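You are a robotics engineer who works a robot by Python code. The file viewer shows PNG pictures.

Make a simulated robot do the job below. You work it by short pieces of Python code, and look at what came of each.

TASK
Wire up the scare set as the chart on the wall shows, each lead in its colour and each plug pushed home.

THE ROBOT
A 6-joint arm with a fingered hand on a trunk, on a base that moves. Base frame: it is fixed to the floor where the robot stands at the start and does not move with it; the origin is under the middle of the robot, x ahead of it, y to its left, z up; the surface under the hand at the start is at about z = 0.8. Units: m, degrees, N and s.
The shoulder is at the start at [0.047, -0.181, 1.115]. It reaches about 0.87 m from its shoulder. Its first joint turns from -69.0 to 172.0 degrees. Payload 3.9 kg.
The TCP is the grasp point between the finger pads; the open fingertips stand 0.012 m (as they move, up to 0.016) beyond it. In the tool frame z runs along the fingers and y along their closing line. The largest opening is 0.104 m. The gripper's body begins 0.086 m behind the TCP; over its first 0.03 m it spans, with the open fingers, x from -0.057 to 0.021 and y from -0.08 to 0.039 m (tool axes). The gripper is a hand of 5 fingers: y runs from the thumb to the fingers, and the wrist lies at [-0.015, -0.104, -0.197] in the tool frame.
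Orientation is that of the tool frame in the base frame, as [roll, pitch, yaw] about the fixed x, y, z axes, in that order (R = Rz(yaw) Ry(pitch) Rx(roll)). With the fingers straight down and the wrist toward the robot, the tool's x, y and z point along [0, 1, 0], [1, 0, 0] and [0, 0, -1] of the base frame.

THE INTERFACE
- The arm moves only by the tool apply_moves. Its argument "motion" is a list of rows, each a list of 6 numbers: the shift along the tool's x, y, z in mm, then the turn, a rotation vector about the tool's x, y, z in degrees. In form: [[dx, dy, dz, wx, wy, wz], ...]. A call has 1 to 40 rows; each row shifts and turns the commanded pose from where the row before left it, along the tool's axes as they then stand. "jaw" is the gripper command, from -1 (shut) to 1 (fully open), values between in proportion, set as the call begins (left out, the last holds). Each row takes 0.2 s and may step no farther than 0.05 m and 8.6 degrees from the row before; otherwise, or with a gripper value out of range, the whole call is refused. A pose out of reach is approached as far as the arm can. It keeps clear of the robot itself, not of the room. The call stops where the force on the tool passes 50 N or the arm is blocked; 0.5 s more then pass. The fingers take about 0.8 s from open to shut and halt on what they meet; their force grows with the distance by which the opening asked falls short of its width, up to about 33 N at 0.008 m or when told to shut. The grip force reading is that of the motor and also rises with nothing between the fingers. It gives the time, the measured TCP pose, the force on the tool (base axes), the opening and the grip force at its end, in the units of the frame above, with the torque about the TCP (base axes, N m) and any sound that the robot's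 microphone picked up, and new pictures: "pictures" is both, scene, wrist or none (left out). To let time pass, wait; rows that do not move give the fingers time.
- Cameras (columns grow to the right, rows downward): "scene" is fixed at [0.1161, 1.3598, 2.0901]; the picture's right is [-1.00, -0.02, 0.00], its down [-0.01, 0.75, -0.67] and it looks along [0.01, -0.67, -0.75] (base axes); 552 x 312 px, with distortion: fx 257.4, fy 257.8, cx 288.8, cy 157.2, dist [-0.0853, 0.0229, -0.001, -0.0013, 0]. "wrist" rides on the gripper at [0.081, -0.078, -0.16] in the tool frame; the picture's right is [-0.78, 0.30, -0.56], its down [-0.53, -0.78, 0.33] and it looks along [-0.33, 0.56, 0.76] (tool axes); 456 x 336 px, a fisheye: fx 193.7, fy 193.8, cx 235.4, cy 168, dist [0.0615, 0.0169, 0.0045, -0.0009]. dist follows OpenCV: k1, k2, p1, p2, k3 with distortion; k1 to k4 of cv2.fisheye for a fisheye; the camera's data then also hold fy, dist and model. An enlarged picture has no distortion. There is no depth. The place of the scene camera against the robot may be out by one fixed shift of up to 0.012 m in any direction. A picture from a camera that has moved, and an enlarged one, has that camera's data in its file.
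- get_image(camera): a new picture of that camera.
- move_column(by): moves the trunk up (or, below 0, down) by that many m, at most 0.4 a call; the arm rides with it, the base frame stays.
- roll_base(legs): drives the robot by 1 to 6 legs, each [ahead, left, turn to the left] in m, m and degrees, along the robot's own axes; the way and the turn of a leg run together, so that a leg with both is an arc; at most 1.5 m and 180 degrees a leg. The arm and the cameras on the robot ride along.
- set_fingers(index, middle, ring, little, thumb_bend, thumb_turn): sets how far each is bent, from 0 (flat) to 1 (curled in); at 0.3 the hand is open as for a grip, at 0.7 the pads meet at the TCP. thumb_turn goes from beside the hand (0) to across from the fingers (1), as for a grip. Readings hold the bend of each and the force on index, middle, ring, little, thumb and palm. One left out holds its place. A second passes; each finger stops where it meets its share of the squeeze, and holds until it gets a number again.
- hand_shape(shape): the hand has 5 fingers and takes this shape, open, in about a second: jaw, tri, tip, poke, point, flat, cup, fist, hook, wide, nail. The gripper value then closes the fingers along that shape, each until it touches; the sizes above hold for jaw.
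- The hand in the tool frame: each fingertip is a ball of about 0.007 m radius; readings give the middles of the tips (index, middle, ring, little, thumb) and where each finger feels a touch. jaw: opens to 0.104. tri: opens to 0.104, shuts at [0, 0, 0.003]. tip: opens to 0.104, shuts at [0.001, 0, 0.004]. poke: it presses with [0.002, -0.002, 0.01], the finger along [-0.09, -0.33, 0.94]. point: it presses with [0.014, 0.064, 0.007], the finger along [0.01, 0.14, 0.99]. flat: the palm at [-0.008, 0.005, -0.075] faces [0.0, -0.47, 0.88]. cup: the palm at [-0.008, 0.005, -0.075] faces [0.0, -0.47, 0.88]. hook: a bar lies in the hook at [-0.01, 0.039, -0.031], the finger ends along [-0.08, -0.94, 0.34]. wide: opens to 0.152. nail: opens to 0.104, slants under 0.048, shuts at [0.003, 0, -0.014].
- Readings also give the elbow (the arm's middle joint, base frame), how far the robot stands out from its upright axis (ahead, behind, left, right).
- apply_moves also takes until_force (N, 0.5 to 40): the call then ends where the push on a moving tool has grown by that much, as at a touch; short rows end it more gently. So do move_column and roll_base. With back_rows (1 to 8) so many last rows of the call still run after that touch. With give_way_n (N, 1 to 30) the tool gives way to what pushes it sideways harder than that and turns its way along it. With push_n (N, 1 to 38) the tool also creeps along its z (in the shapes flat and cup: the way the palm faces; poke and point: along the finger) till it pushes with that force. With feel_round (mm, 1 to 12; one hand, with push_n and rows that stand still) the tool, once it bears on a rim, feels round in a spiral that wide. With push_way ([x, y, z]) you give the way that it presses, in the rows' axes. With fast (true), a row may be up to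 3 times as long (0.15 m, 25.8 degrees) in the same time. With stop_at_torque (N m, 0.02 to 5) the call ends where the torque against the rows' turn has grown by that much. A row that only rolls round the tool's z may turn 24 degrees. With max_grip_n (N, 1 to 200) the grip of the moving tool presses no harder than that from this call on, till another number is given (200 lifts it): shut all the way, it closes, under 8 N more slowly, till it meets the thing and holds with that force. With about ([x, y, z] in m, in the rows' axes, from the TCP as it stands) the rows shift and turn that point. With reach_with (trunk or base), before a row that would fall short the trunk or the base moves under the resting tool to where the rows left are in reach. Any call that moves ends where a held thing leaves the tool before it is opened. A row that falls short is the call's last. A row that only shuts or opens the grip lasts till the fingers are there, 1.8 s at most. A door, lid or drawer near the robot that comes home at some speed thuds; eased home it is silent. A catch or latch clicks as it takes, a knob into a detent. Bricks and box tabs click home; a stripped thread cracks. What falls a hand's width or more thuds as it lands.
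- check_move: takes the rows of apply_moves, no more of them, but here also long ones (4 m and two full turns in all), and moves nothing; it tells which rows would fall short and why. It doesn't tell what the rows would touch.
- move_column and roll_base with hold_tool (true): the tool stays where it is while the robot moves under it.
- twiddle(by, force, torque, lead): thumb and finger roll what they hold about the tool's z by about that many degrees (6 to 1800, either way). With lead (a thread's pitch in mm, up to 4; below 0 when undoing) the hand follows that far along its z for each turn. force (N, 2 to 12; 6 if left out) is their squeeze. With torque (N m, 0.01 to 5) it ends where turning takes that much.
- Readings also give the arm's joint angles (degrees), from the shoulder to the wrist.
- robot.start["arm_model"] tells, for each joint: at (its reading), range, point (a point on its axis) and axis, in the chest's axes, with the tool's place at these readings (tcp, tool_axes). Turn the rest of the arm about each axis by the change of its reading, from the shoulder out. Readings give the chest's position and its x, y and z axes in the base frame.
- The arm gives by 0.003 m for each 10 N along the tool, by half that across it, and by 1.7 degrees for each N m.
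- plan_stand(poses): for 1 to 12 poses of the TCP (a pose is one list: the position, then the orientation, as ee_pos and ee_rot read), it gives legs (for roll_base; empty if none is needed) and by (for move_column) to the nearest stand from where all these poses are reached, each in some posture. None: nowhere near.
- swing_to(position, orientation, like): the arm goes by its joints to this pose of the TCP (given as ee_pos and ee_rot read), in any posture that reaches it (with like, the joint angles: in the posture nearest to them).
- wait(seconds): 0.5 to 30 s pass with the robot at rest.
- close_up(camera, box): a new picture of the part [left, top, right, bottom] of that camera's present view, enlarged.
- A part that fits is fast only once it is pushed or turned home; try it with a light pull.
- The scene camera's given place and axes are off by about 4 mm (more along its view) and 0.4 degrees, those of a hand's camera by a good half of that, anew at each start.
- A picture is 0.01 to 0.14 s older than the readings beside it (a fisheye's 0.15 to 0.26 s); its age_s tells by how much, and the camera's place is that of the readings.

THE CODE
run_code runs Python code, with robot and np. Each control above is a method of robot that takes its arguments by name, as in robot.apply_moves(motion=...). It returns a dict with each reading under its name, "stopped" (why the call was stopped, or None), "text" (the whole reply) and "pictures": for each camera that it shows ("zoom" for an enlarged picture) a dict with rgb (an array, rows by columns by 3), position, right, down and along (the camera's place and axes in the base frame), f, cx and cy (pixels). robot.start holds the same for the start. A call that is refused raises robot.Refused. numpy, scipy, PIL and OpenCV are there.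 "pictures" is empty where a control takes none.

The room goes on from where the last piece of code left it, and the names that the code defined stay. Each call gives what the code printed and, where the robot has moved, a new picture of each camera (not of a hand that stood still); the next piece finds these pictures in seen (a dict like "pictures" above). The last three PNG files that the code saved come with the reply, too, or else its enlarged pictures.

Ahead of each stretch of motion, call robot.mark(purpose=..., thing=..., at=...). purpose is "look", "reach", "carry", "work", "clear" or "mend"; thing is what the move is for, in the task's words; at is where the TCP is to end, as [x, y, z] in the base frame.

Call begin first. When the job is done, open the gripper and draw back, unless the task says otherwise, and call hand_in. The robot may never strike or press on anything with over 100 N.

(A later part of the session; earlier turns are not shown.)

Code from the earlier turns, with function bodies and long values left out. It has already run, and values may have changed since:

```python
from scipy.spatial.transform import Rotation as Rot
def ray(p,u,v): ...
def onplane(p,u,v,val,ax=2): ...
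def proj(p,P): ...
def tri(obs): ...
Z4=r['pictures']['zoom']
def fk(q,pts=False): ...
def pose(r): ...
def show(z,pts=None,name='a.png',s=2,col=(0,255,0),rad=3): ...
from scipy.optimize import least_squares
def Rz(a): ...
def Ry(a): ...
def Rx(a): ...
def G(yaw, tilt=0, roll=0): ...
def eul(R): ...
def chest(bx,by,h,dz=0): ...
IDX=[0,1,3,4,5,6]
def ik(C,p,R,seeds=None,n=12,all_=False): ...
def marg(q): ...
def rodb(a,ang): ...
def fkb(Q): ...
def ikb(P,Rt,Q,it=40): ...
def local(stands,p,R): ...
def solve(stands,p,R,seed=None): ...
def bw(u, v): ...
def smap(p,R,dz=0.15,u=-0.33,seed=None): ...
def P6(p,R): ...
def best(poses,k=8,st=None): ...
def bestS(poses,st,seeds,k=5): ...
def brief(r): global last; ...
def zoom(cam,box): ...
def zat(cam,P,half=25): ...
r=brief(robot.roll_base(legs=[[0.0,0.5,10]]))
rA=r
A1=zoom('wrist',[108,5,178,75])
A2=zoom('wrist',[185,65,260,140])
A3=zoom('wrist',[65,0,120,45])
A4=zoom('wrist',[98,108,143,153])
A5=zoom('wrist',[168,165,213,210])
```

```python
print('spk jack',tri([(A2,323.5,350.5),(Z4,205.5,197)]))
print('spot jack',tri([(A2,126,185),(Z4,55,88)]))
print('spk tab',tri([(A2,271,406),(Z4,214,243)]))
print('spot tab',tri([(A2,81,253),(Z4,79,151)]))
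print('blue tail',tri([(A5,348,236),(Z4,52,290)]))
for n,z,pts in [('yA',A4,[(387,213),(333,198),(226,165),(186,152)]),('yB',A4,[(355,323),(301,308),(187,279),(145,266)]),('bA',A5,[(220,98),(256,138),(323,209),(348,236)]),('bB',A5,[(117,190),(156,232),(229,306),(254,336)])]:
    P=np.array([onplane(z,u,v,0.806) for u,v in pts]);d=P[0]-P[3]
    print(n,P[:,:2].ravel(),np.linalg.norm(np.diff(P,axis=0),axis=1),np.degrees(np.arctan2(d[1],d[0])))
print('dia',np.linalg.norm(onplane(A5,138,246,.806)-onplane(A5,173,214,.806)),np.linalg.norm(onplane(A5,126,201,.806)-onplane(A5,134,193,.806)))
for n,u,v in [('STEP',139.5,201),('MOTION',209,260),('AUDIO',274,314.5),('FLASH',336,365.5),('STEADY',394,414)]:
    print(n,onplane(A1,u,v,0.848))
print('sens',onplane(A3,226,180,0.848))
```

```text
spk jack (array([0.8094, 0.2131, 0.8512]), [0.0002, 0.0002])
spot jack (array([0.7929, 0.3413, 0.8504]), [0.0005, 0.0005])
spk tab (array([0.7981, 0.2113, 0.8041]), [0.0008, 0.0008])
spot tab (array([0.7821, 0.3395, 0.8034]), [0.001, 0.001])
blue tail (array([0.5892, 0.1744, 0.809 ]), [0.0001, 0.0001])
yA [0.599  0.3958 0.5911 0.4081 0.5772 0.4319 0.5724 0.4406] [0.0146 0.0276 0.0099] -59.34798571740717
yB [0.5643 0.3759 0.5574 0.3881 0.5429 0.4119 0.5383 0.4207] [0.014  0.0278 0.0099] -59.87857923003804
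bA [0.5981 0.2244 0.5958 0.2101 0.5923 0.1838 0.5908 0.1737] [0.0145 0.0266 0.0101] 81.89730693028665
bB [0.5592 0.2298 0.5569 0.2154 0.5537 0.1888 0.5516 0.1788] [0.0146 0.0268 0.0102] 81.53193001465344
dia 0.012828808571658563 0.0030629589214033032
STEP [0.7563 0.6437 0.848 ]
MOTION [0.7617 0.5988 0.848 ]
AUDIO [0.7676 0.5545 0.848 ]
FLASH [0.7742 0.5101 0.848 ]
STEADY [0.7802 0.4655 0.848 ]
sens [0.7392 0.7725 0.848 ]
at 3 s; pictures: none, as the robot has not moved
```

```python
st3=np.array([(x,y,h,dz) for x in(-0.04,-0.02,0.0,0.02) for y in np.arange(0.8,1.0,0.025) for h in range(10,41,5) for dz in (0,0.05,0.1)])
bestS([([0.582,0.423,0.808],G(-59.5,32)),([0.548,0.403,0.808],G(-60,32)),([0.582,0.423,0.90],G(-59.5,32)),([0.72,0.595,0.85],G(7.5,32)),([0.70,0.767,0.85],G(7.5,32))],st3,[np.array([50,30,60,0,-90,130.])],14)
```

```text
[ 0.     0.975 10.     0.1  ] [17. 21. 13. 42. 22.] [[57.0, 26.0, 20.0, -29.0, -85.0, 155.0], [44.0, 30.0, 39.0, -22.0, -92.0, 151.0]]
[-0.02   0.975 10.     0.05 ] [19. 19. 12. 42. 22.] [[62.0, 27.0, 21.0, -31.0, -88.0, 151.0], [50.0, 31.0, 40.0, -24.0, -96.0, 147.0]]
[-0.02   0.975 20.     0.1  ] [17. 17. 11. 47. 35.] [[50.0, 37.0, 24.0, -19.0, -86.0, 155.0], [35.0, 41.0, 42.0, -9.0, -93.0, 155.0]]
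[-0.04   0.975 30.     0.1  ] [16. 12. 11. 48. 32.] [[43.0, 46.0, 20.0, -8.0, -83.0, 156.0], [23.0, 52.0, 43.0, 8.0, -92.0, 160.0]]
[-0.02   0.925 10.     0.1  ] [14. 19. 11. 36. 17.] [[59.0, 21.0, 18.0, -32.0, -87.0, 158.0], [47.0, 25.0, 39.0, -26.0, -95.0, 153.0]]
[-0.02  0.95 15.    0.1 ] [16. 18. 11. 45. 25.] [[54.0, 29.0, 23.0, -26.0, -87.0, 156.0], [41.0, 33.0, 41.0, -18.0, -95.0, 154.0]]
[-0.04   0.975 20.     0.05 ] [21. 18. 11. 43. 32.] [[55.0, 38.0, 24.0, -21.0, -89.0, 151.0], [41.0, 42.0, 42.0, -11.0, -97.0, 150.0]]
[-0.04   0.975 10.     0.   ] [10. 17. 14. 42. 23.] [[72.0, 27.0, 12.0, -35.0, -88.0, 150.0], [57.0, 31.0, 37.0, -27.0, -98.0, 143.0]]
[-0.04   0.925 10.     0.05 ] [16. 16. 10. 36. 17.] [[65.0, 22.0, 18.0, -34.0, -90.0, 155.0], [52.0, 25.0, 39.0, -28.0, -99.0, 149.0]]
[-0.04  0.95 15.    0.05] [20. 16. 10. 44. 26.] [[60.0, 30.0, 23.0, -28.0, -91.0, 152.0], [47.0, 34.0, 42.0, -20.0, -99.0, 149.0]]
[ 0.     0.975 15.     0.1  ] [19. 19. 10. 46. 28.] [[47.0, 32.0, 32.0, -21.0, -90.0, 153.0], [36.0, 36.0, 46.0, -14.0, -95.0, 153.0]]
[ 0.    0.95 10.    0.1 ] [18. 19. 10. 39. 19.] [[52.0, 24.0, 30.0, -28.0, -90.0, 154.0], [42.0, 28.0, 45.0, -22.0, -96.0, 152.0]]
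[-0.04   0.975 15.     0.   ] [20. 13. 10. 39. 29.] [[61.0, 33.0, 28.0, -27.0, -95.0, 146.0], [49.0, 38.0, 44.0, -19.0, -102.0, 144.0]]
[-0.04  0.95 10.    0.  ] [20. 13.  9. 40. 20.] [[65.0, 25.0, 25.0, -33.0, -95.0, 148.0], [54.0, 29.0, 43.0, -27.0, -102.0, 144.0]]
at 3 s; pictures: none, as the robot has not moved
```

```python
def leg(cur,tg):
    th=np.radians(tg[2]-cur[2]);d=Rz(-cur[2])[:2,:2]@(np.array(tg[:2])-np.array(cur[:2]))
    if abs(th)<1e-4: return [float(d[0]),float(d[1]),0.]
    V=np.array([[np.sin(th),-(1-np.cos(th))],[1-np.cos(th),np.sin(th)]])/th
    a=np.linalg.solve(V,d);return [float(a[0]),float(a[1]),float(np.degrees(th))]
L=leg(last['robot x, y, heading'],[0.0,0.97,15]);print(L)
robot.mark(purpose='reach',thing='yellow lead plug',at=[0.535,0.715,1.13])
r=brief(robot.roll_base(legs=[L]))
r=brief(robot.move_column(by=0.07));print(r['chest position'],r['chest axes'])
r=brief(robot.hand_shape(shape='tip'));print(r['fingertips'],r['bend'])
```

```text
[0.14209435608513654, 0.4469621561754837, 5.4]
stop None | t 6.3 pos [0.5399, 0.7174, 1.0639] rot [-179.9, -0.1, 105.3] F [0.5, 0.7, 0.9] T [0.04, -0.01, 0.03] open 0.1036 grip 0.1
   q [46.6, 67.8, 0.0, 125.9, 72.5, -104.1, 34.0] base [0.0019, 0.9724, 15.4] ff [0.1, 0.0, 0.0, 0.0, 0.0, 0.1] trunk [-0.225, 0.232]
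stop None | t 7.8 pos [0.541, 0.7164, 1.1337] rot [179.9, -0.3, 105.2] F [0.7, -0.4, 1.0] T [0.03, 0.02, 0.01] open 0.1036 grip 0.1
   q [47.6, 56.2, 0.0, 122.3, 63.6, -112.8, 28.8] base [0.0018, 0.9724, 15.4] ff [0.0, 0.0, 0.0, 0.0, 0.0, 0.0] trunk [-0.295, 0.162]
[-0.006, 0.9617, 1.1881] [[0.9617, 0.2643, -0.0732], [-0.2648, 0.9643, 0.0038], [0.0716, 0.0157, 0.9973]]
stop None | t 8.7 pos [0.5408, 0.7158, 1.1346] rot [179.8, -0.3, 105.2] F [-0.1, 0.2, 0.4] T [0.01, 0.02, 0.0] open 0.0978 grip 0.1
   q [47.6, 56.2, 0.0, 122.4, 63.7, -112.9, 28.9] base [0.0019, 0.9724, 15.4] ff [0.0, 0.0, 0.1, 0.0, 0.0, 0.0] trunk [-0.295, 0.162]
[[0.0007, 0.0589, 0.0017], [-0.0089, -0.0028, -0.0454], [-0.0256, -0.0074, -0.049], [-0.0371, -0.0094, -0.0559], [0.0002, -0.059, 0.0022]] [0.31, 0.92, 0.91, 0.93, 0.3, 0.97]
at 9 s; pictures: scene, wrist
```

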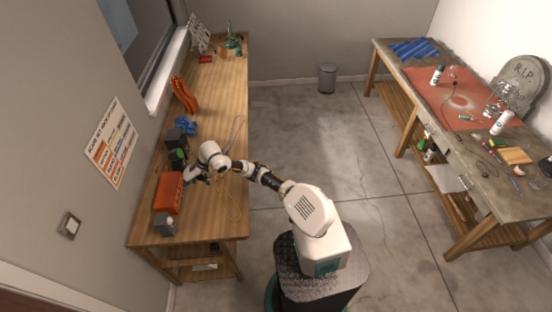

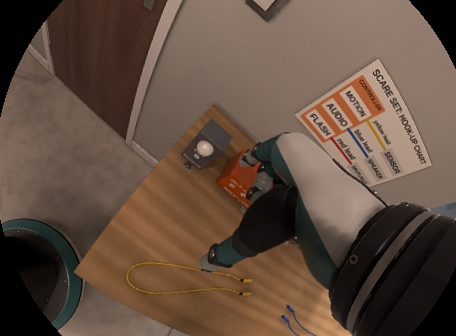

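```python
rB=last
B1=zoom('wrist',[175,128,245,198]);B2=zoom('wrist',[225,262,265,302]);B3=zoom('wrist',[295,55,435,195])
```

```text
at 11 s; pictures: 032_zoom.png, 033_zoom.png, 034_zoom.png
```

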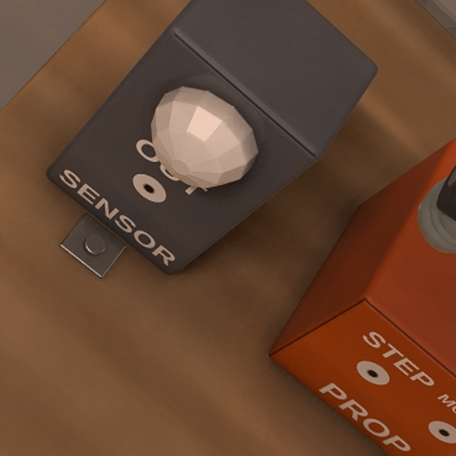

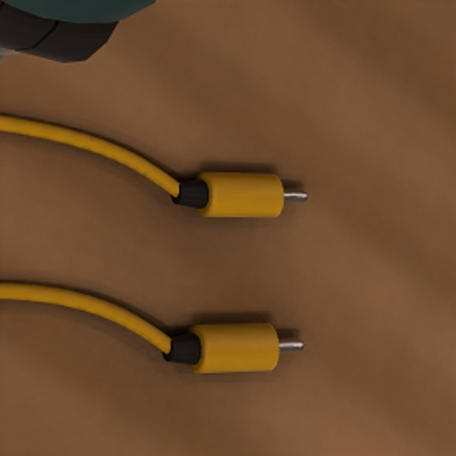

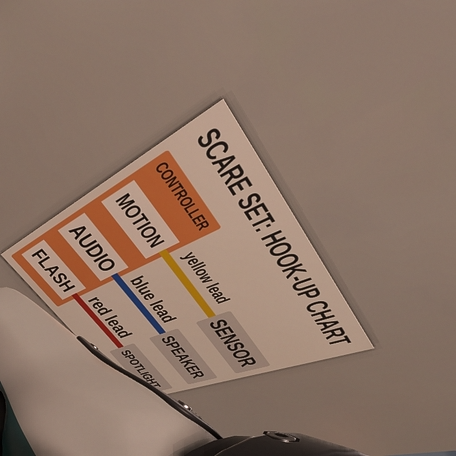

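```python
B4=zoom('wrist',[270,295,310,335]);S1=zoom('scene',[170,140,240,190])
```

```text
at 12 s; pictures: 035_zoom.png, 036_zoom.png
```

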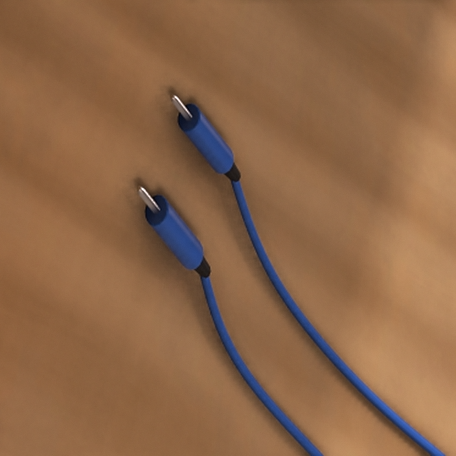

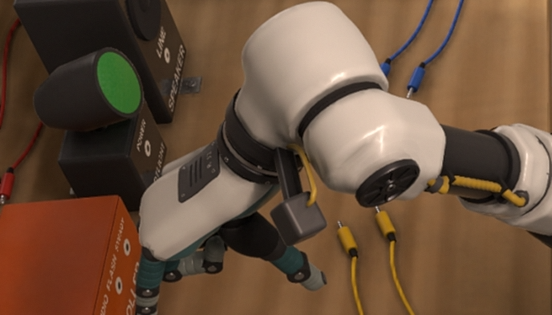

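```python
OBS={}
def add(n,*o): OBS.setdefault(n,[]).extend(o)
add('spk',(A2,323.5,350.5),(Z4,205.5,197));add('spot',(A2,126,185),(Z4,55,88))
add('spktab',(A2,271,406),(Z4,214,243));add('spottab',(A2,81,253),(Z4,79,151))
add('sens',(A3,226,180),(B1,149.5,188));add('senstab',(A3,229,270),(B1,95,245))
add('STEP',(A1,139.5,201),(B1,373,373.5),(A3,446,364));add('MOTION',(A1,209,260),(B1,446,433))
add('AUDIO',(A1,274,314.5));add('FLASH',(A1,336,365.5));add('STEADY',(A1,394,414))
add('yAtip',(A4,384,212),(B2,305,197));add('yBtip',(A4,352,322),(B2,301,345))
add('yAtail',(A4,186,152),(B2,177,193));add('yBtail',(A4,145,266),(B2,168,349))
add('bAtip',(A5,223,101),(B4,175,98));add('bBtip',(A5,120,193),(B4,142,189))
add('bAtail',(A5,348,236),(B4,236,178),(Z4,52,290));add('bBtail',(A5,254,336),(B4,205,274))
add('ctlTL',(A1,81,83),(B1,366,299));add('ctlBL',(A1,94,232),(B1,270,356))
for n,o in OBS.items():
    if len(o)>1: print(n,*tri(o))
print('sens corners',tri([(A3,261,35),(B1,316,156)]),tri([(A3,311,320),(B1,172,274)]),tri([(A3,189,223),(B1,48,176)]))
print('dome',tri([(A3,140,25),(B1,188,145)]))
def chest(bx,by,h,dz=0):
    B=np.eye(4);B[:3,:3]=Rz(h);B[:3,3]=[bx,by,dz]
    C=np.eye(4);C[:3,:3]=Ry(8.2-57*dz);C[:3,3]=[0.0101-0.29*dz,-0.003,1.1198];return B@C
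def chestnow(r=None):
    r=r or last
    C=np.eye(4);M=np.array(r['chest axes']).T;U_,_,V_=np.linalg.svd(M);C[:3,:3]=U_@V_;C[:3,3]=r['chest position'];return C
def iknow(p,R,seed=None):
    C=chestnow()
    if seed is None: seed=np.array(last['joint angles'])[IDX]
    Q,e,Ps=ikb((C[:3,:3].T@(np.array(p)-C[:3,3]))[None],(C[:3,:3].T@R)[None],np.array(seed,float)[None],60)
    return Q[0].round(0),round(e[0],4),(Ps[0]@C[:3,:3].T+C[:3,3])
sd=[50,30,60,0,-90,130.]
for p_,R_ in [([0.58,0.425,0.88],G(-59.5,32)),([0.58,0.425,0.808],G(-59.5,32)),([0.70,0.767,0.85],G(7.5,32)),([0.72,0.595,0.85],G(7.5,32))]:
    print(iknow(p_,R_,sd))
```

```text
spk [0.8094 0.2131 0.8512] [0.0002, 0.0002]
spot [0.7929 0.3413 0.8504] [0.0005, 0.0005]
spktab [0.7981 0.2113 0.8041] [0.0008, 0.0008]
spottab [0.7821 0.3395 0.8034] [0.001, 0.001]
sens [0.7424 0.7782 0.8435] [0.0009, 0.0009]
senstab [0.7301 0.7763 0.7977] [0.0012, 0.0012]
STEP [0.7592 0.6471 0.8445] [0.0005, 0.0011, 0.0007]
MOTION [0.7645 0.6014 0.8449] [0.0003, 0.0003]
yAtip [0.5988 0.3976 0.8027] [0.0013, 0.0013]
yBtip [0.5641 0.3776 0.8029] [0.0011, 0.0011]
yAtail [0.573  0.4422 0.8022] [0.0011, 0.0011]
yBtail [0.5383 0.4221 0.8026] [0.0012, 0.0012]
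bAtip [0.5977 0.2234 0.805 ] [0.0007, 0.0007]
bBtip [0.5588 0.2288 0.805 ] [0.0007, 0.0007]
bAtail [0.5893 0.1751 0.8075] [0.0012, 0.0013, 0.0006]
bBtail [0.5505 0.179  0.8053] [0.0012, 0.0012]
ctlTL [0.7563 0.6807 0.8827] [0.0006, 0.0006]
ctlBL [0.7562 0.6803 0.796 ] [0.001, 0.001]
sens corners (array([0.7507, 0.743 , 0.9307]), [0.0008, 0.0008]) (array([0.75  , 0.7419, 0.7944]), [0.0008, 0.0008]) (array([0.7395, 0.8137, 0.7943]), [0.0008, 0.0008])
dome (array([0.7235, 0.7803, 0.9062]), [0.0025, 0.0025])
(array([  44.,   35.,   49.,  -21., -106.,  145.]), np.float64(0.0), array([[0.0592, 0.8684, 1.1861],
       [0.0776, 0.8011, 1.1862],
       [0.3186, 0.6703, 0.9986],
       [0.4149, 0.6453, 0.979 ],
       [0.6105, 0.579 , 1.0394],
       [0.5938, 0.5422, 1.0021]]))
(array([ 45.,  32.,  36., -22., -95., 152.]), np.float64(0.0), array([[0.0592, 0.8684, 1.1861],
       [0.0776, 0.8011, 1.1862],
       [0.3228, 0.6874, 0.993 ],
       [0.4113, 0.659 , 0.9524],
       [0.6105, 0.579 , 0.9674],
       [0.5938, 0.5422, 0.9301]]))
(array([ 36.,   4.,  73., -37., -80., 106.]), np.float64(0.0), array([[0.0592, 0.8684, 1.1861],
       [0.0776, 0.8011, 1.1862],
       [0.2767, 0.8315, 0.9219],
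       [0.3755, 0.8544, 0.9177],
       [0.5701, 0.8553, 1.0094],
       [0.5975, 0.8255, 0.9721]]))
(array([ 35.,  25.,  67., -17., -72., 102.]), np.float64(0.0), array([[0.0592, 0.8684, 1.1861],
       [0.0776, 0.8011, 1.1862],
       [0.2893, 0.7133, 0.9456],
       [0.3902, 0.7122, 0.9354],
       [0.5901, 0.6833, 1.0094],
       [0.6175, 0.6535, 0.9721]]))
at 12 s; pictures: none, as the robot has not moved
```

```python
from scipy.spatial.transform import Slerp
def rows_to(wps,start=None,step=0.04,ang=7.5):
    p,R=start if start is not None else pose(last)
    rows=[];path=[]
    for w in wps:
        p1,R1=np.array(w[0],float),w[1]
        st=w[2] if len(w)>2 else step
        rv=Rot.from_matrix(R.T@R1).as_rotvec()
        n=max(1,int(np.ceil(max(np.linalg.norm(p1-p)/st,np.degrees(np.linalg.norm(rv))/ang)-1e-6)))
        dp=(p1-p)/n;dR=Rot.from_rotvec(rv/n).as_matrix()
        for i in range(n):
            rows.append([*map(float,R.T@dp*1000),*map(float,np.degrees(rv/n))]);p=p+dp;R=R@dR;path.append((p.copy(),R.copy()))
    return rows,path
def simpath(path,every=2):
    q=np.array(last['joint angles'])[IDX]
    for i,(p,R) in enumerate(path):
        q,e,Ps=iknow(p,R,q)
        if i%every==0 or i==len(path)-1 or e>0: print(i,p.round(3),q,e,'elbow z',Ps[2][2].round(3))
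def go(wps,step=0.04,ang=7.5,tail=0,**kw):
    rows,path=rows_to(wps,step=step,ang=ang)
    rows+= [[0.]*6]*tail
    r=brief(robot.apply_moves(motion=rows,**kw))
    p,R=pose(r);print('   err mm',((p-path[-1][0])*1000).round(1),'deg',np.degrees(Rot.from_matrix(R@path[-1][1].T).as_rotvec()).round(2))
    return r
wps=[([0.60,0.64,1.00],G(7.5,25)),([0.575,0.435,0.88],G(-59.5,32))]
rows,path=rows_to(wps);print(len(rows));simpath(path)
print(robot.check_move(motion=rows)['text'])
```

```text
23
0 [0.545 0.71  1.125] [  42.   60.  123.   62. -107.   35.] 0.0 elbow z 1.075
2 [0.553 0.7   1.106] [  34.   64.  126.   54. -102.   49.] 0.0 elbow z 1.075
4 [0.562 0.689 1.087] [  30.   61.  127.   43. -103.   60.] 0.0 elbow z 1.053
6 [0.57  0.678 1.067] [  30.   51.  125.   29. -109.   66.] 0.0 elbow z 1.014
8 [0.579 0.667 1.048] [  31.   42.  121.   14. -113.   70.] 0.0 elbow z 0.981
10 [0.587 0.656 1.029] [  31.   36.  116.    1. -114.   76.] 0.0 elbow z 0.961
12 [0.596 0.645 1.01 ] [  33.   31.  110.   -9. -114.   84.] 0.0 elbow z 0.95
14 [0.597 0.617 0.987] [  32.   30.  104.  -15. -114.   95.] 0.0 elbow z 0.946
16 [0.592 0.572 0.96 ] [  30.   32.   97.  -17. -114.  108.] 0.0 elbow z 0.947
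18 [0.586 0.526 0.933] [  31.   33.   86.  -19. -114.  121.] 0.0 elbow z 0.953
20 [0.581 0.481 0.907] [  34.   34.   73.  -19. -112.  133.] 0.0 elbow z 0.965
22 [0.575 0.435 0.88 ] [  42.   35.   53.  -20. -108.  145.] 0.0 elbow z 0.99
every row is in reach
fingertips at the last pose, as now bent (base frame): [[0.524, 0.406, 0.882], [0.56, 0.466, 0.919], [0.554, 0.483, 0.917], [0.549, 0.495, 0.917], [0.625, 0.466, 0.882]]
at 14 s; pictures: scene, wrist
```

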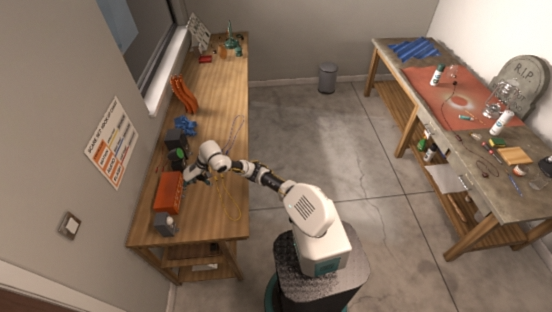

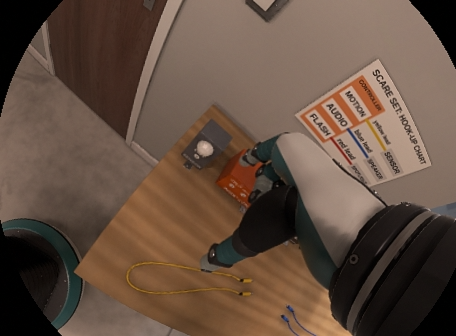

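```python
robot.mark(purpose='reach',thing='yellow lead plug',at=[0.575,0.435,0.88])
r=go([([0.61,0.63,0.96],G(7.5,32))],jaw=-0.4);print(r['fingertips']);rC=r
J={n:tri(o)[0] for n,o in OBS.items() if len(o)>1}
C1=zat('wrist',J['sens']+[0,0,-0.01],35);C2=zat('wrist',J['MOTION'],35);C3=zat('wrist',r['ee_pos'],30)
```

```text
stop None | t 15.5 pos [0.5538, 0.6976, 1.0947] rot [175.5, -6.3, 85.1] F [-0.1, -0.1, 0.0] T [0.03, 0.01, 0.02] open 0.0335 grip 15.9
   q [21.0, 83.0, 0.0, 128.0, 62.4, -80.9, 59.9] base [0.0019, 0.9724, 15.4] ff [0.0, 0.0, 0.0, 0.1, 0.0, 0.0] trunk [-0.295, 0.162]
    ["out of reach, approached as far as the arm can: row 4 (row 4: the arm can't take that pose from this posture; short by 0.015 m and 7.0 degrees)", "joints allow a turn about the tool's z of: [60.0, 0.0]"]
   err mm [-56.2  67.6 134.7] deg [-23.17  15.76  74.69]
[[0.0006, 0.017, 0.0032], [-0.009, -0.0047, -0.0483], [-0.0248, -0.0071, -0.0564], [-0.0355, -0.0081, -0.0622], [0.0, -0.0223, 0.0025]]
at 16 s; pictures: scene, wrist, 041_zoom.png, 043_zoom.png, 045_zoom.png
```

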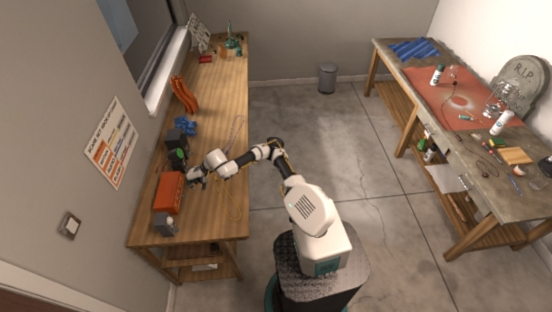

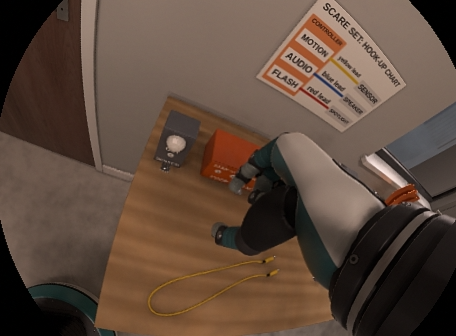

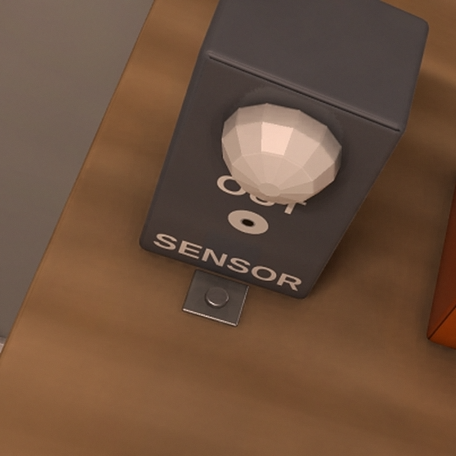

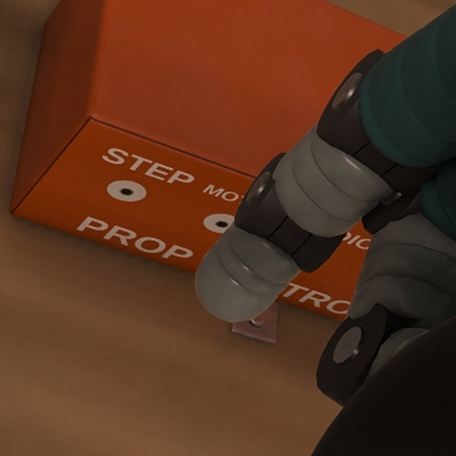

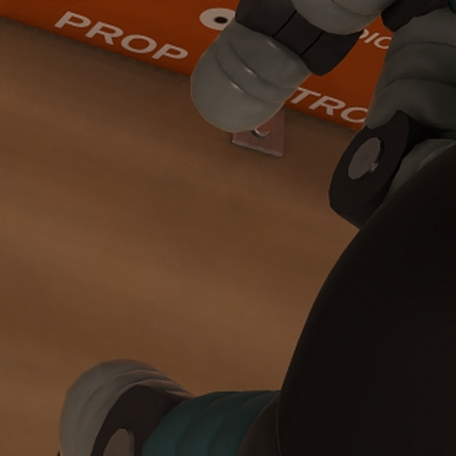

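```python
add('sens',(C1,248,222));add('senstab',(C1,217,297));add('STEP',(C2,126,191));add('MOTION',(C2,222,224));add('ctlTL',(C2,93,118));add('ctlBL',(C2,11,214))
def jpath(q1,n=10):
    qa=np.array(last['joint angles'])[IDX];C=chestnow()
    Q=np.linspace(qa,q1,n+1);p,R,Ps,_=fkb(Q)
    for i in range(n+1):
        pw=C[:3,:3]@p[i]+C[:3,3];Rw=C[:3,:3]@R[i]
        print(pw.round(3),'cam',(pw+Rw@[0.081,-0.078,-0.16]).round(2),'wr',(C[:3,:3]@Ps[i,4]+C[:3,3]).round(2),'elb',(C[:3,:3]@Ps[i,2]+C[:3,3]).round(2),'z',Rw[:,2].round(2))
q1,e,_=iknow([0.61,0.63,0.96],G(7.5,32),[33,31,110,-9,-100,84]);print(q1,e)
jpath(q1)
rows,path=rows_to([([0.61,0.63,0.96],G(7.5,32))]);print(robot.check_move(motion=rows)['text'])
```

```text
[  23.   32.  108.   -9. -102.  101.] 0.0
[0.552 0.702 1.099] cam [0.47 0.77 1.26] wr [0.43 0.68 1.28] elb [0.2  0.5  1.16] z [ 0.09  0.1  -0.99]
[0.57  0.69  1.094] cam [0.49 0.76 1.26] wr [0.44 0.67 1.27] elb [0.21 0.5  1.13] z [ 0.15  0.14 -0.98]
[0.586 0.678 1.087] cam [0.51 0.75 1.25] wr [0.44 0.67 1.26] elb [0.22 0.51 1.1 ] z [ 0.21  0.17 -0.96]
[0.599 0.666 1.077] cam [0.52 0.74 1.24] wr [0.45 0.66 1.24] elb [0.22 0.52 1.08] z [ 0.26  0.19 -0.95]
[0.609 0.655 1.065] cam [0.54 0.73 1.23] wr [0.46 0.66 1.23] elb [0.23 0.54 1.05] z [ 0.31  0.2  -0.93]
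[0.617 0.645 1.051] cam [0.55 0.72 1.22] wr [0.46 0.67 1.21] elb [0.23 0.55 1.03] z [ 0.36  0.2  -0.91]
[0.621 0.637 1.034] cam [0.56 0.72 1.2 ] wr [0.47 0.67 1.19] elb [0.24 0.57 1.01] z [ 0.41  0.2  -0.89]
[0.623 0.632 1.017] cam [0.57 0.71 1.19] wr [0.47 0.68 1.17] elb [0.24 0.59 0.98] z [ 0.45  0.18 -0.88]
[0.622 0.628 0.998] cam [0.58 0.7  1.17] wr [0.48 0.69 1.16] elb [0.24 0.62 0.97] z [ 0.48  0.15 -0.86]
[0.618 0.628 0.978] cam [0.58 0.7  1.16] wr [0.48 0.7  1.14] elb [0.24 0.64 0.95] z [ 0.51  0.12 -0.85]
[0.612 0.631 0.959] cam [0.59 0.71 1.14] wr [0.48 0.72 1.12] elb [0.24 0.66 0.93] z [ 0.53  0.07 -0.85]
would fall short: row 1 (row 1: the arm can't take that pose from this posture; short by 0.008 m and 4.0 degrees; another posture of the arm reaches the last pose; with reach_with the robot looks for a place from which the rows are in reach)
fingertips at the last pose, as now bent (base frame): [[0.615, 0.616, 0.963], [0.577, 0.633, 1.001], [0.559, 0.634, 0.999], [0.546, 0.633, 0.998], [0.609, 0.656, 0.963]]
at 16 s; pictures: scene, wrist
```

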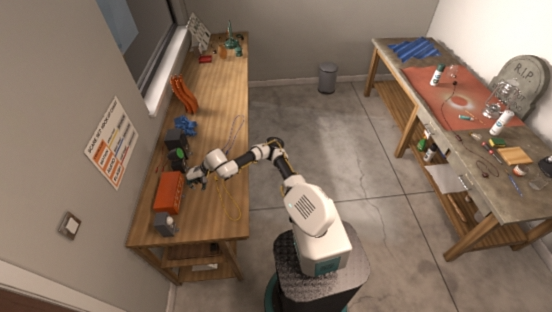

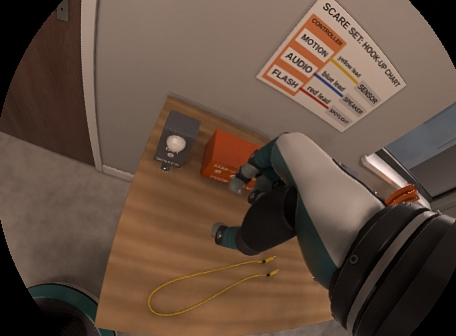

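```python
def q7(q): return [float(q[0]),float(q[1]),0.,*map(float,q[2:])]
def swing(p,R,q):
    return brief(robot.swing_to(position=[*map(float,p)],orientation=[*map(float,eul(R))],like=q7(q)))
robot.mark(purpose='reach',thing='yellow lead plug',at=[0.575,0.435,0.88])
r=swing([0.61,0.63,0.96],G(7.5,32),q1);rD=r
J={n:tri(o)[0] for n,o in OBS.items() if len(o)>1}
D1=zat('wrist',J['sens']+[0,0,0.0],35);D2=zat('wrist',J['MOTION']+[0,0,0],45);D3=zat('wrist',[0.78,0.40,0.85],50)
```

```text
stop None | t 18.9 pos [0.6098, 0.6312, 0.9593] rot [-180.0, -31.7, 7.5] F [0.0, 0.1, -0.4] T [0.01, 0.03, 0.03] open 0.0314 grip 0.0
   q [23.4, 31.4, 0.0, 108.6, -10.0, -103.2, 100.1] base [0.0019, 0.9724, 15.4] ff [0.1, 0.0, 0.0, 0.1, 0.0, 0.0] trunk [-0.295, 0.162]
at 19 s; pictures: scene, wrist, 051_zoom.png, 053_zoom.png, 055_zoom.png
```

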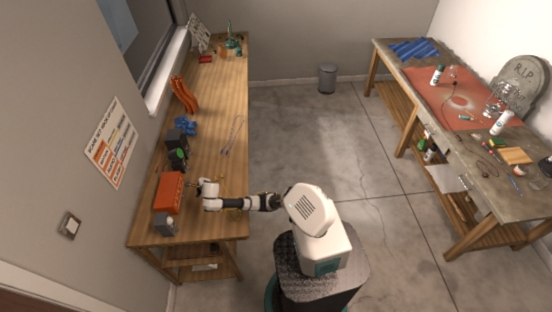

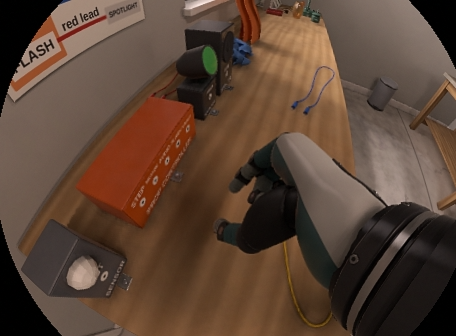

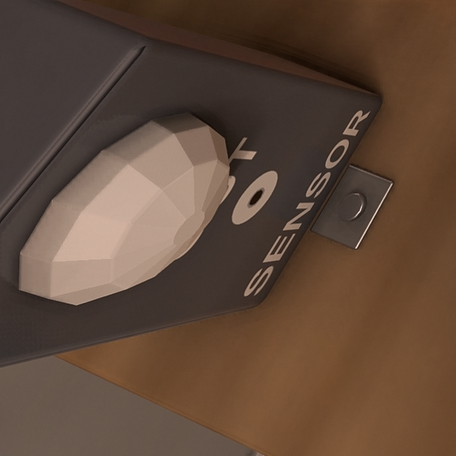

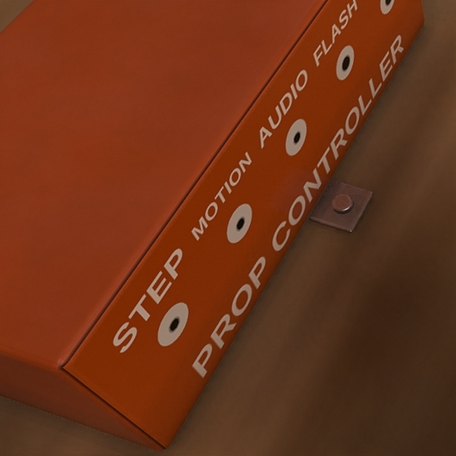

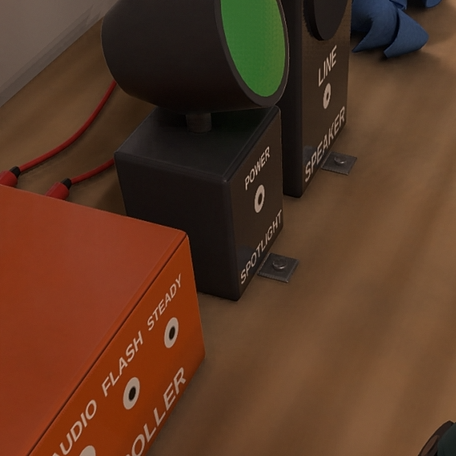

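```python
add('sens',(D1,255,198));add('senstab',(D1,351,207));add('STEP',(D2,173.5,325));add('MOTION',(D2,240,223.5));add('AUDIO',(D2,296,137));add('FLASH',(D2,345,63.5),(D3,131.5,393));add('STEADY',(D3,171,332))
add('spot',(D3,259.5,199));add('spk',(D3,326.5,96.5));add('spottab',(D3,280,263));add('spktab',(D3,341,161));add('ctltab',(D2,342,203),(A1,256,377));add('ctlTL',(D2,63,368));add('ctlBL',(D2,165,448))
D4=zat('wrist',[0.575,0.2,0.805],22)
def chk(wps,step=0.04,ang=7.5):
    rows,path=rows_to(wps,step=step,ang=ang)
    t=robot.check_move(motion=rows)['text']
    ok=t.startswith('every row')
    if not ok: print(t);simpath(path,1)
    return ok
def cgo(wps,step=0.04,ang=7.5,**kw):
    if not chk(wps,step,ang): raise RuntimeError('path not in reach')
    return go(wps,step,ang,**kw)
robot.mark(purpose='reach',thing='yellow lead plug',at=[0.58,0.426,0.865])
r=cgo([([0.578,0.43,0.865],G(-59.5,32))]);rE=r
E1=zat('wrist',[0.57,0.41,0.805],38);E2=zat('wrist',[0.575,0.2,0.805],25)
```

```text
stop None | t 21.1 pos [0.5779, 0.4289, 0.8661] rot [-180.0, -32.0, -59.7] F [-0.1, 0.0, 0.2] T [-0.01, -0.01, 0.01] open 0.0314 grip 0.1
   q [42.5, 34.4, 0.0, 49.9, -20.3, -105.8, 146.5] base [0.0019, 0.9724, 15.3] ff [0.0, 0.0, 0.0, 0.0, 0.1, 0.0] trunk [-0.295, 0.162]
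    ["joints allow a turn about the tool's z of: [30.0, -120.0]"]
   err mm [-0.1 -1.1  1.1] deg [ 0.  -0.  -0.2]
at 21 s; pictures: scene, wrist, 058_zoom.png, 062_zoom.png, 064_zoom.png
```

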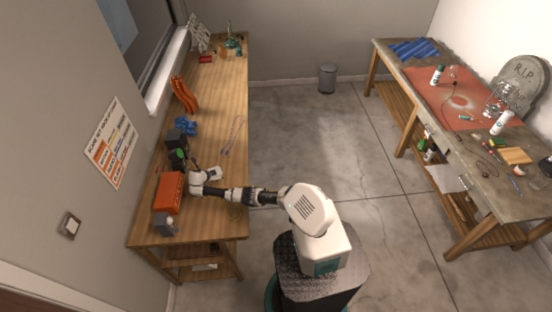

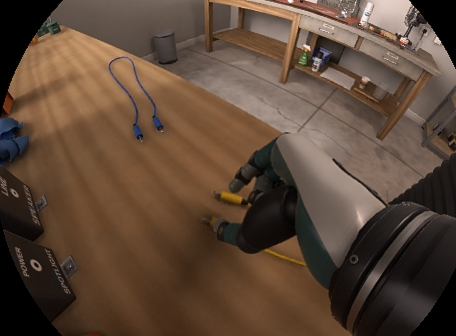

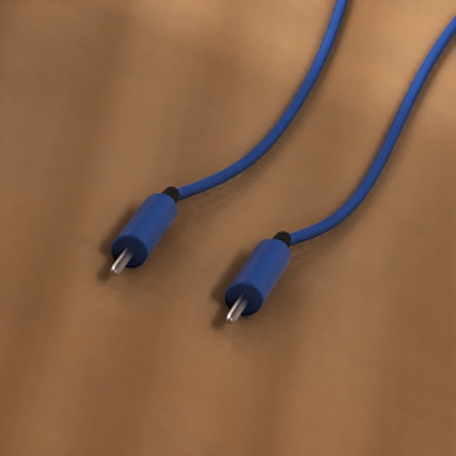

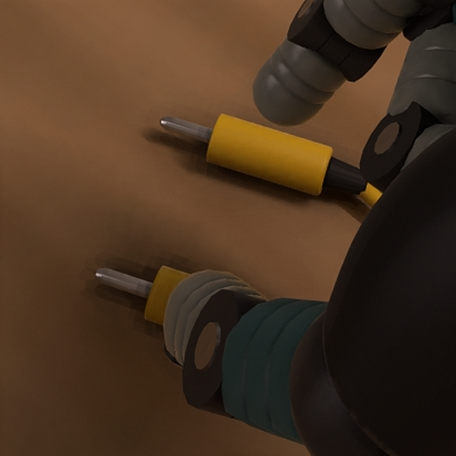

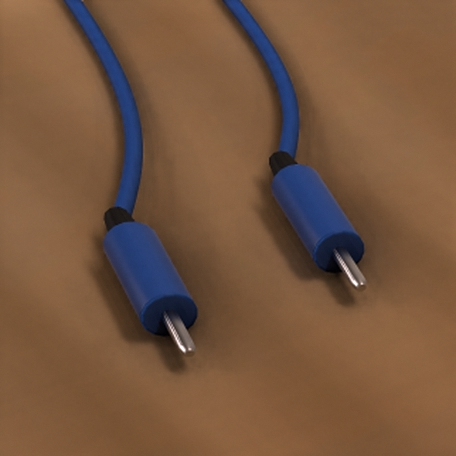

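```python
add('yAtip',(E1,103,276));add('yBtip',(E1,167,124));add('bAtip',(D4,117,268),(E2,188,348));add('bBtip',(D4,232,316),(E2,360,284))
add('yBtail',(E1,365,186))
E3=zoom('wrist',[20,235,90,305]);E4=zoom('wrist',[0,180,60,240])
def campose(z): 
    M=np.array([z['right'],z['down'],z['along']]).T;U_,_,V_=np.linalg.svd(M);return np.array(z['position']),U_@V_
for r_,z in [(robot.start,Z4),(rA,A1),(rB,B1),(rC,C1),(rD,D1),(rE,E1)]:
    p,R=pose(r_);c,M=campose(z);print(R.T@(c-p),Rot.from_matrix(R.T@M).as_rotvec(degrees=True))
```

```text
[ 0.0821 -0.0798 -0.1591] [-38.7458  38.6511 143.619 ]
[ 0.0798 -0.0777 -0.1587] [-38.8451  38.5525 143.5027]
[ 0.0838 -0.0785 -0.1601] [-38.6769  38.4631 143.5224]
[ 0.0836 -0.0793 -0.1613] [-38.7606  38.6066 143.6737]
[ 0.0815 -0.0772 -0.1596] [-38.6578  38.4505 143.6925]
[ 0.0806 -0.0783 -0.1603] [-38.5357  38.4622 143.6901]
at 21 s; pictures: 066_zoom.png, 067_zoom.png
```

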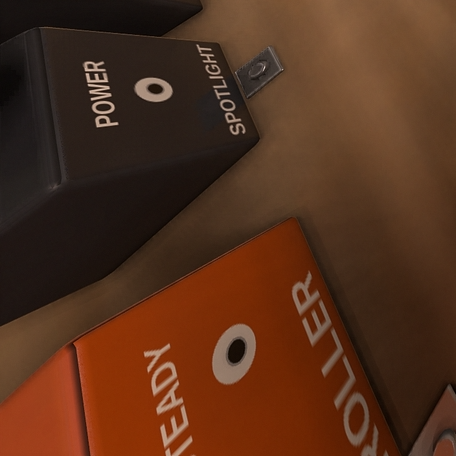

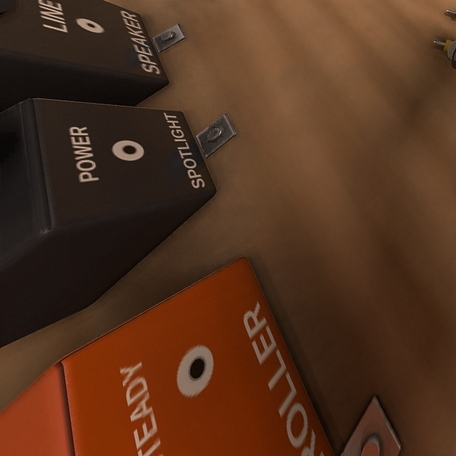

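```python
add('spot',(E3,153.5,89.5),(E4,127,150));add('spk',(E4,90,25));add('STEADY',(E3,235.5,351),(E4,197,369));add('spottab',(E3,260,69));add('spktab',(E4,167,36))
VIEWS=[]
def vkey(z): return tuple(np.round(z['position'],4))
def reg(z,r): VIEWS.append((vkey(z),z,r))
for r_,z in [(robot.start,Z4),(rA,A1),(rB,B1),(rC,C1),(rD,D1),(rE,E1)]: reg(z,r_)
print({n:[any(vkey(o[0])==v[0] for v in VIEWS) for o in ob] for n,ob in OBS.items() if not all(any(vkey(o[0])==v[0] for v in VIEWS) for o in ob)})
def BA(verbose=True,sp=0.0008,sr=0.1):
    global MOUNT,PTS,VP
    names=[n for n,o in OBS.items() if len({vkey(a[0]) for a in o})>1]
    vi={v[0]:i for i,v in enumerate(VIEWS)};nv=len(VIEWS)
    # reported mount (mean)
    cs=[];Ms=[]
    for k,z,r in VIEWS:
        p,R=pose(r);c,M=campose(z);cs.append(R.T@(c-p));Ms.append(R.T@M)
    c0=np.mean(cs,0);M0=Rot.from_matrix(np.array(Ms)).mean().as_matrix()
    TP=[]
    for k,z,r in VIEWS:
        p,R=pose(r);c,M=campose(z)
        Rm=Rot.from_matrix(np.array([R,M@M0.T])).mean().as_matrix()
        TP.append((0.5*(p+c-Rm@c0),Rm))
    ob=[]
    for j,n in enumerate(names):
        for z,u,v in OBS[n]:
            if vkey(z) not in vi: continue
            d=np.array([(u-z['cx'])/z['f'],(v-z['cy'])/z['f'],1.]);ob.append((j,vi[vkey(z)],d/np.linalg.norm(d)))
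    oj=np.array([o[0] for o in ob]);ov=np.array([o[1] for o in ob]);od=np.array([o[2] for o in ob])
    X0=np.array([tri(OBS[n])[0] for n in names])
    tp=np.array([t[0] for t in TP]);tR=np.array([t[1] for t in TP])
    def unpack(x):
        c=c0+x[:3]*1e-3;M=Rot.from_rotvec(np.radians(x[3:6])).as_matrix()@M0
        dv=x[6:6+6*nv].reshape(nv,6);p=tp+dv[:,:3]*1e-3;R=Rot.from_rotvec(np.radians(dv[:,3:])).as_matrix()@tR
        return c,M,p,R,X0+x[6+6*nv:].reshape(-1,3)*1e-3,dv
    def res(x):
        c,M,p,R,X,dv=unpack(x)
        o=p+R@c;d=np.einsum('nij,nj->ni',(R@M)[ov],od);w=X[oj]-o[ov];L=np.linalg.norm(w,axis=1,keepdims=True)
        e=np.cross(d,w)/np.sqrt(0.0002**2+(L*0.0008)**2)
        return np.r_[e.ravel(),x[:3]/2.5,x[3:6]/0.3,(dv[:,:3]/(sp*1e3)).ravel(),(dv[:,3:]/sr).ravel()]
    s=least_squares(res,np.zeros(6+6*nv+3*len(names)),loss='soft_l1',f_scale=2)
    c,M,p,R,X,dv=unpack(s.x);cov=np.linalg.inv(s.jac.T@s.jac);sd=np.sqrt(np.diag(cov))
    MOUNT=(c,M,c0,M0);PTS=dict(zip(names,X));VP={VIEWS[i][0]:(p[i],R[i]) for i in range(nv)}
    e=np.linalg.norm(s.fun[:3*len(ob)].reshape(-1,3),axis=1)
    print('mount',s.x[:6].round(2),'+-',sd[:6].round(2),'rms',np.sqrt((e**2).mean()).round(2),'worst',[(names[oj[i]],int(ov[i]),e[i].round(1)) for i in np.argsort(-e)[:3]])
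    if verbose:
        print(dv.round(2))
        for j,n in enumerate(names): print(n,X[j],sd[6+6*nv+3*j:9+6*nv+3*j].round(1))
BA()
```

```text
{}
mount [-0.08  0.73 -2.21 -0.28  0.08 -0.16] +- [0.98 0.77 2.23 0.1  0.08 0.08] rms 0.83 worst [('yAtip', 1, np.float64(2.0)), ('spottab', 5, np.float64(2.0)), ('spottab', 4, np.float64(2.0))]
[[ 0.03 -0.19  0.14  0.05 -0.03 -0.04]
 [-0.12  1.06  0.44  0.02  0.02  0.07]
 [-0.17 -0.18  0.07 -0.1   0.03 -0.01]
 [ 0.23 -0.03  0.24 -0.01 -0.05 -0.03]
 [-0.47 -0.44 -0.18  0.09 -0.1  -0.06]
 [ 0.51 -0.08 -0.76  0.01  0.13  0.08]]
spk [0.814  0.2178 0.8539] [0.9 1.1 2.5]
spot [0.7972 0.3464 0.854 ] [0.9 1.  2.5]
spktab [0.8025 0.216  0.807 ] [0.9 1.1 2.5]
spottab [0.7852 0.3447 0.8071] [0.9 1.  2.5]
sens [0.74   0.7786 0.8532] [1.3 0.8 2.7]
senstab [0.728  0.7768 0.8077] [1.3 0.8 2.8]
STEP [0.7574 0.6495 0.8528] [1.1 0.8 2.6]
MOTION [0.7634 0.6044 0.8529] [1.  0.8 2.6]
AUDIO [0.7693 0.5598 0.853 ] [1.  0.9 2.6]
FLASH [0.7753 0.5152 0.853 ] [0.9 0.9 2.5]
STEADY [0.7814 0.4699 0.8531] [1.  0.9 2.5]
yAtip [0.5998 0.4019 0.809 ] [0.7 0.9 2.5]
yBtip [0.5655 0.3817 0.8088] [0.7 0.9 2.5]
yAtail [0.5743 0.4456 0.8086] [0.8 0.9 2.5]
yBtail [0.54   0.4252 0.8085] [0.7 0.8 2.5]
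bAtip [0.5996 0.2275 0.8106] [0.7 1.  2.5]
bBtip [0.5608 0.2328 0.8104] [0.7 1.  2.5]
bAtail [0.5922 0.1783 0.8109] [0.8 1.  2.5]
bBtail [0.5531 0.183  0.8099] [0.9 1.1 2.7]
ctlTL [0.7538 0.6822 0.8916] [1.2 0.8 2.6]
ctlBL [0.7545 0.6822 0.8052] [1.2 0.8 2.7]
ctltab [0.7576 0.5585 0.8073] [1.  0.9 2.6]
at 21 s; pictures: none, as the robot has not moved
```

```python
def cal(z,r=None):
    c,M,c0,M0=MOUNT
    if vkey(z) in VP: p,R=VP[vkey(z)]
    else:
        p,R=pose(r or last);cc,MM=campose(z)
        R=Rot.from_matrix(np.array([R,MM@M0.T])).mean().as_matrix();p=0.5*(p+cc-R@c0)
    y=dict(z);y['position']=p+R@c;W=R@M;y['right'],y['down'],y['along']=W.T;return y
def tcam(z):
    c,M,_,_=MOUNT;y=dict(z);y['position']=c;y['right'],y['down'],y['along']=M.T;return y
print(last['fingertips'],last['bend'])
ft=np.array(last['fingertips'])
show(tcam(E1),ft,'a.png',2,rad=6)
r=robot.wait(seconds=0.5) if False else None
for u,v in [(283,93),(205,315)]: print(onplane(tcam(E1),u,v,0.003))
```

```text
[[0.0006, 0.0217, 0.0037], [-0.0091, -0.0035, -0.0469], [-0.0248, -0.007, -0.0546], [-0.0369, -0.0081, -0.0614], [0.0003, -0.023, 0.0024]] [0.58, 0.93, 0.95, 0.96, 0.58, 1.0]
[0.0029 0.0219 0.003 ]
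[ 0.0025 -0.0227  0.003 ]
at 21 s; pictures: a.png
```

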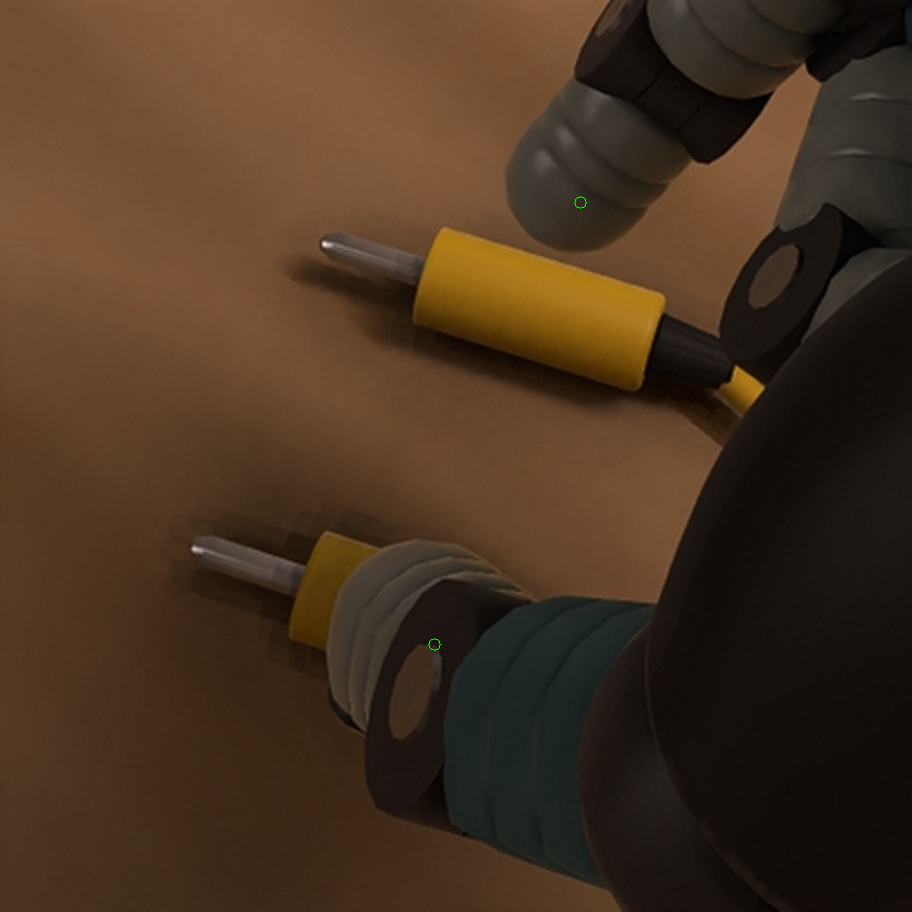

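```python
PP=np.array([0.001,-0.0005,0.0035])
def dirv(yaw): return np.array([np.cos(np.radians(yaw)),np.sin(np.radians(yaw)),0])
def grasp_pose(tip,yaw,tilt=32,back=0.030,z=None):
    R=G(yaw,tilt);c=np.array(tip)-back*dirv(yaw)
    if z is not None: c[2]=z
    return c-R@PP,R
gp,gR=grasp_pose(PTS['yAtip'],-59.7,z=0.8105);print(gp)
robot.mark(purpose='reach',thing='yellow lead plug',at=gp.tolist())
r=cgo([(gp+[0,0,0.009],gR)],step=0.025)
F1=zat('wrist',gp,30);rF=r
```

```text
[0.5829 0.4299 0.8129]
stop None | t 22.1 pos [0.5846, 0.4309, 0.8201] rot [179.9, -32.1, -59.6] F [0.1, 0.1, 0.6] T [0.0, 0.06, 0.02] open 0.0314 grip 0.0
   q [44.3, 31.8, 0.0, 39.7, -22.1, -98.0, 150.7] base [0.0019, 0.9724, 15.4] ff [0.1, 0.0, 0.1, 0.0, 0.0, 0.0] trunk [-0.295, 0.162]
    ["joints allow a turn about the tool's z of: [30.0, -170.0]"]
   err mm [ 1.7  1.  -1.8] deg [-0.13  0.02  0.05]
at 22 s; pictures: scene, wrist, 071_zoom.png
```

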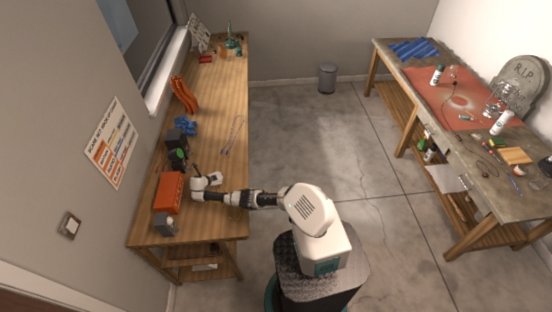

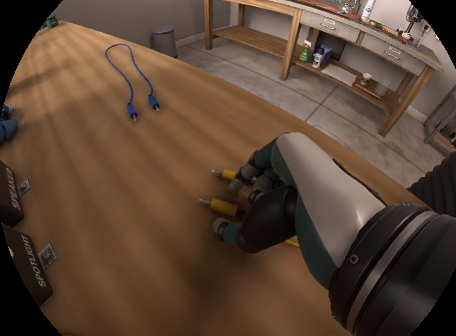

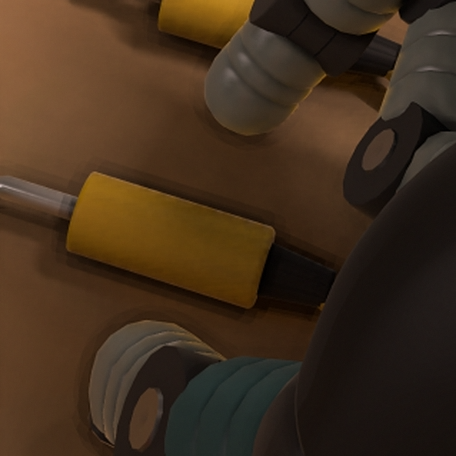

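```python
F2=zat('wrist',PTS['yAtip'],25)
z=cal(F1);print('cam-based TCP',z['position']-pose(last)[1]@MOUNT[0])
a=onplane(z,75,210,0.809);b=onplane(z,264,267,0.809)
print(a,b,np.linalg.norm(a-b),np.degrees(np.arctan2(*(a-b)[[1,0]])))
print('dia',np.linalg.norm(onplane(z,184,200,0.809)-onplane(z,160,281,0.809)))
show(cal(F2),[PTS['yAtip'],PTS['yAtail']],'a.png',1)
```

```text
cam-based TCP [0.5839 0.4314 0.8207]
[0.595  0.4115 0.809 ] [0.58   0.4362 0.809 ] 0.028910528479586032 -58.73950882238803
dia 0.012995338107436005
at 22 s; pictures: a.png
```

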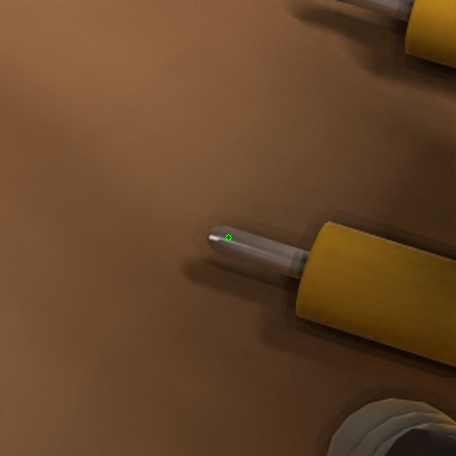

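```python
def rel(dw,n=1,R=None,rot=None):
    R=pose(last)[1] if R is None else R
    return [[*map(float,R.T@np.array(dw)*1000/n),0.,0.,0.] for _ in range(n)]
rows=rel([0.0,-0.0012,-0.004],1)+rel([0,0,-0.010],7)
r=brief(robot.apply_moves(motion=rows,until_force=2.0));print(r['fingertips'])
```

```text
stop stopped in row 6: the force on the tool changed by as much as was asked; the commanded pose now lies on the row's line, as far along as the tool got | t 23.9 pos [0.5837, 0.429, 0.8118] rot [-180.0, -32.1, -59.6] F [-0.5, 0.3, 1.3] T [0.0, -0.04, 0.02] open 0.0318 grip 0.1
   q [44.4, 31.6, 0.0, 38.0, -22.1, -96.5, 151.4] base [0.0019, 0.9724, 15.4] ff [0.0, 0.1, 0.0, 0.0, 1.1, 0.0] trunk [-0.295, 0.162]
    ['touch: [-, -, -, -, [-0.0047, -0.0244, 0.0113]]', "joints allow a turn about the tool's z of: [20.0, -170.0]"]
[[0.0006, 0.0217, 0.0037], [-0.0091, -0.0035, -0.0469], [-0.0248, -0.007, -0.0546], [-0.0369, -0.0081, -0.0614], [0.0003, -0.023, 0.0024]]
at 24 s; pictures: scene, wrist
```

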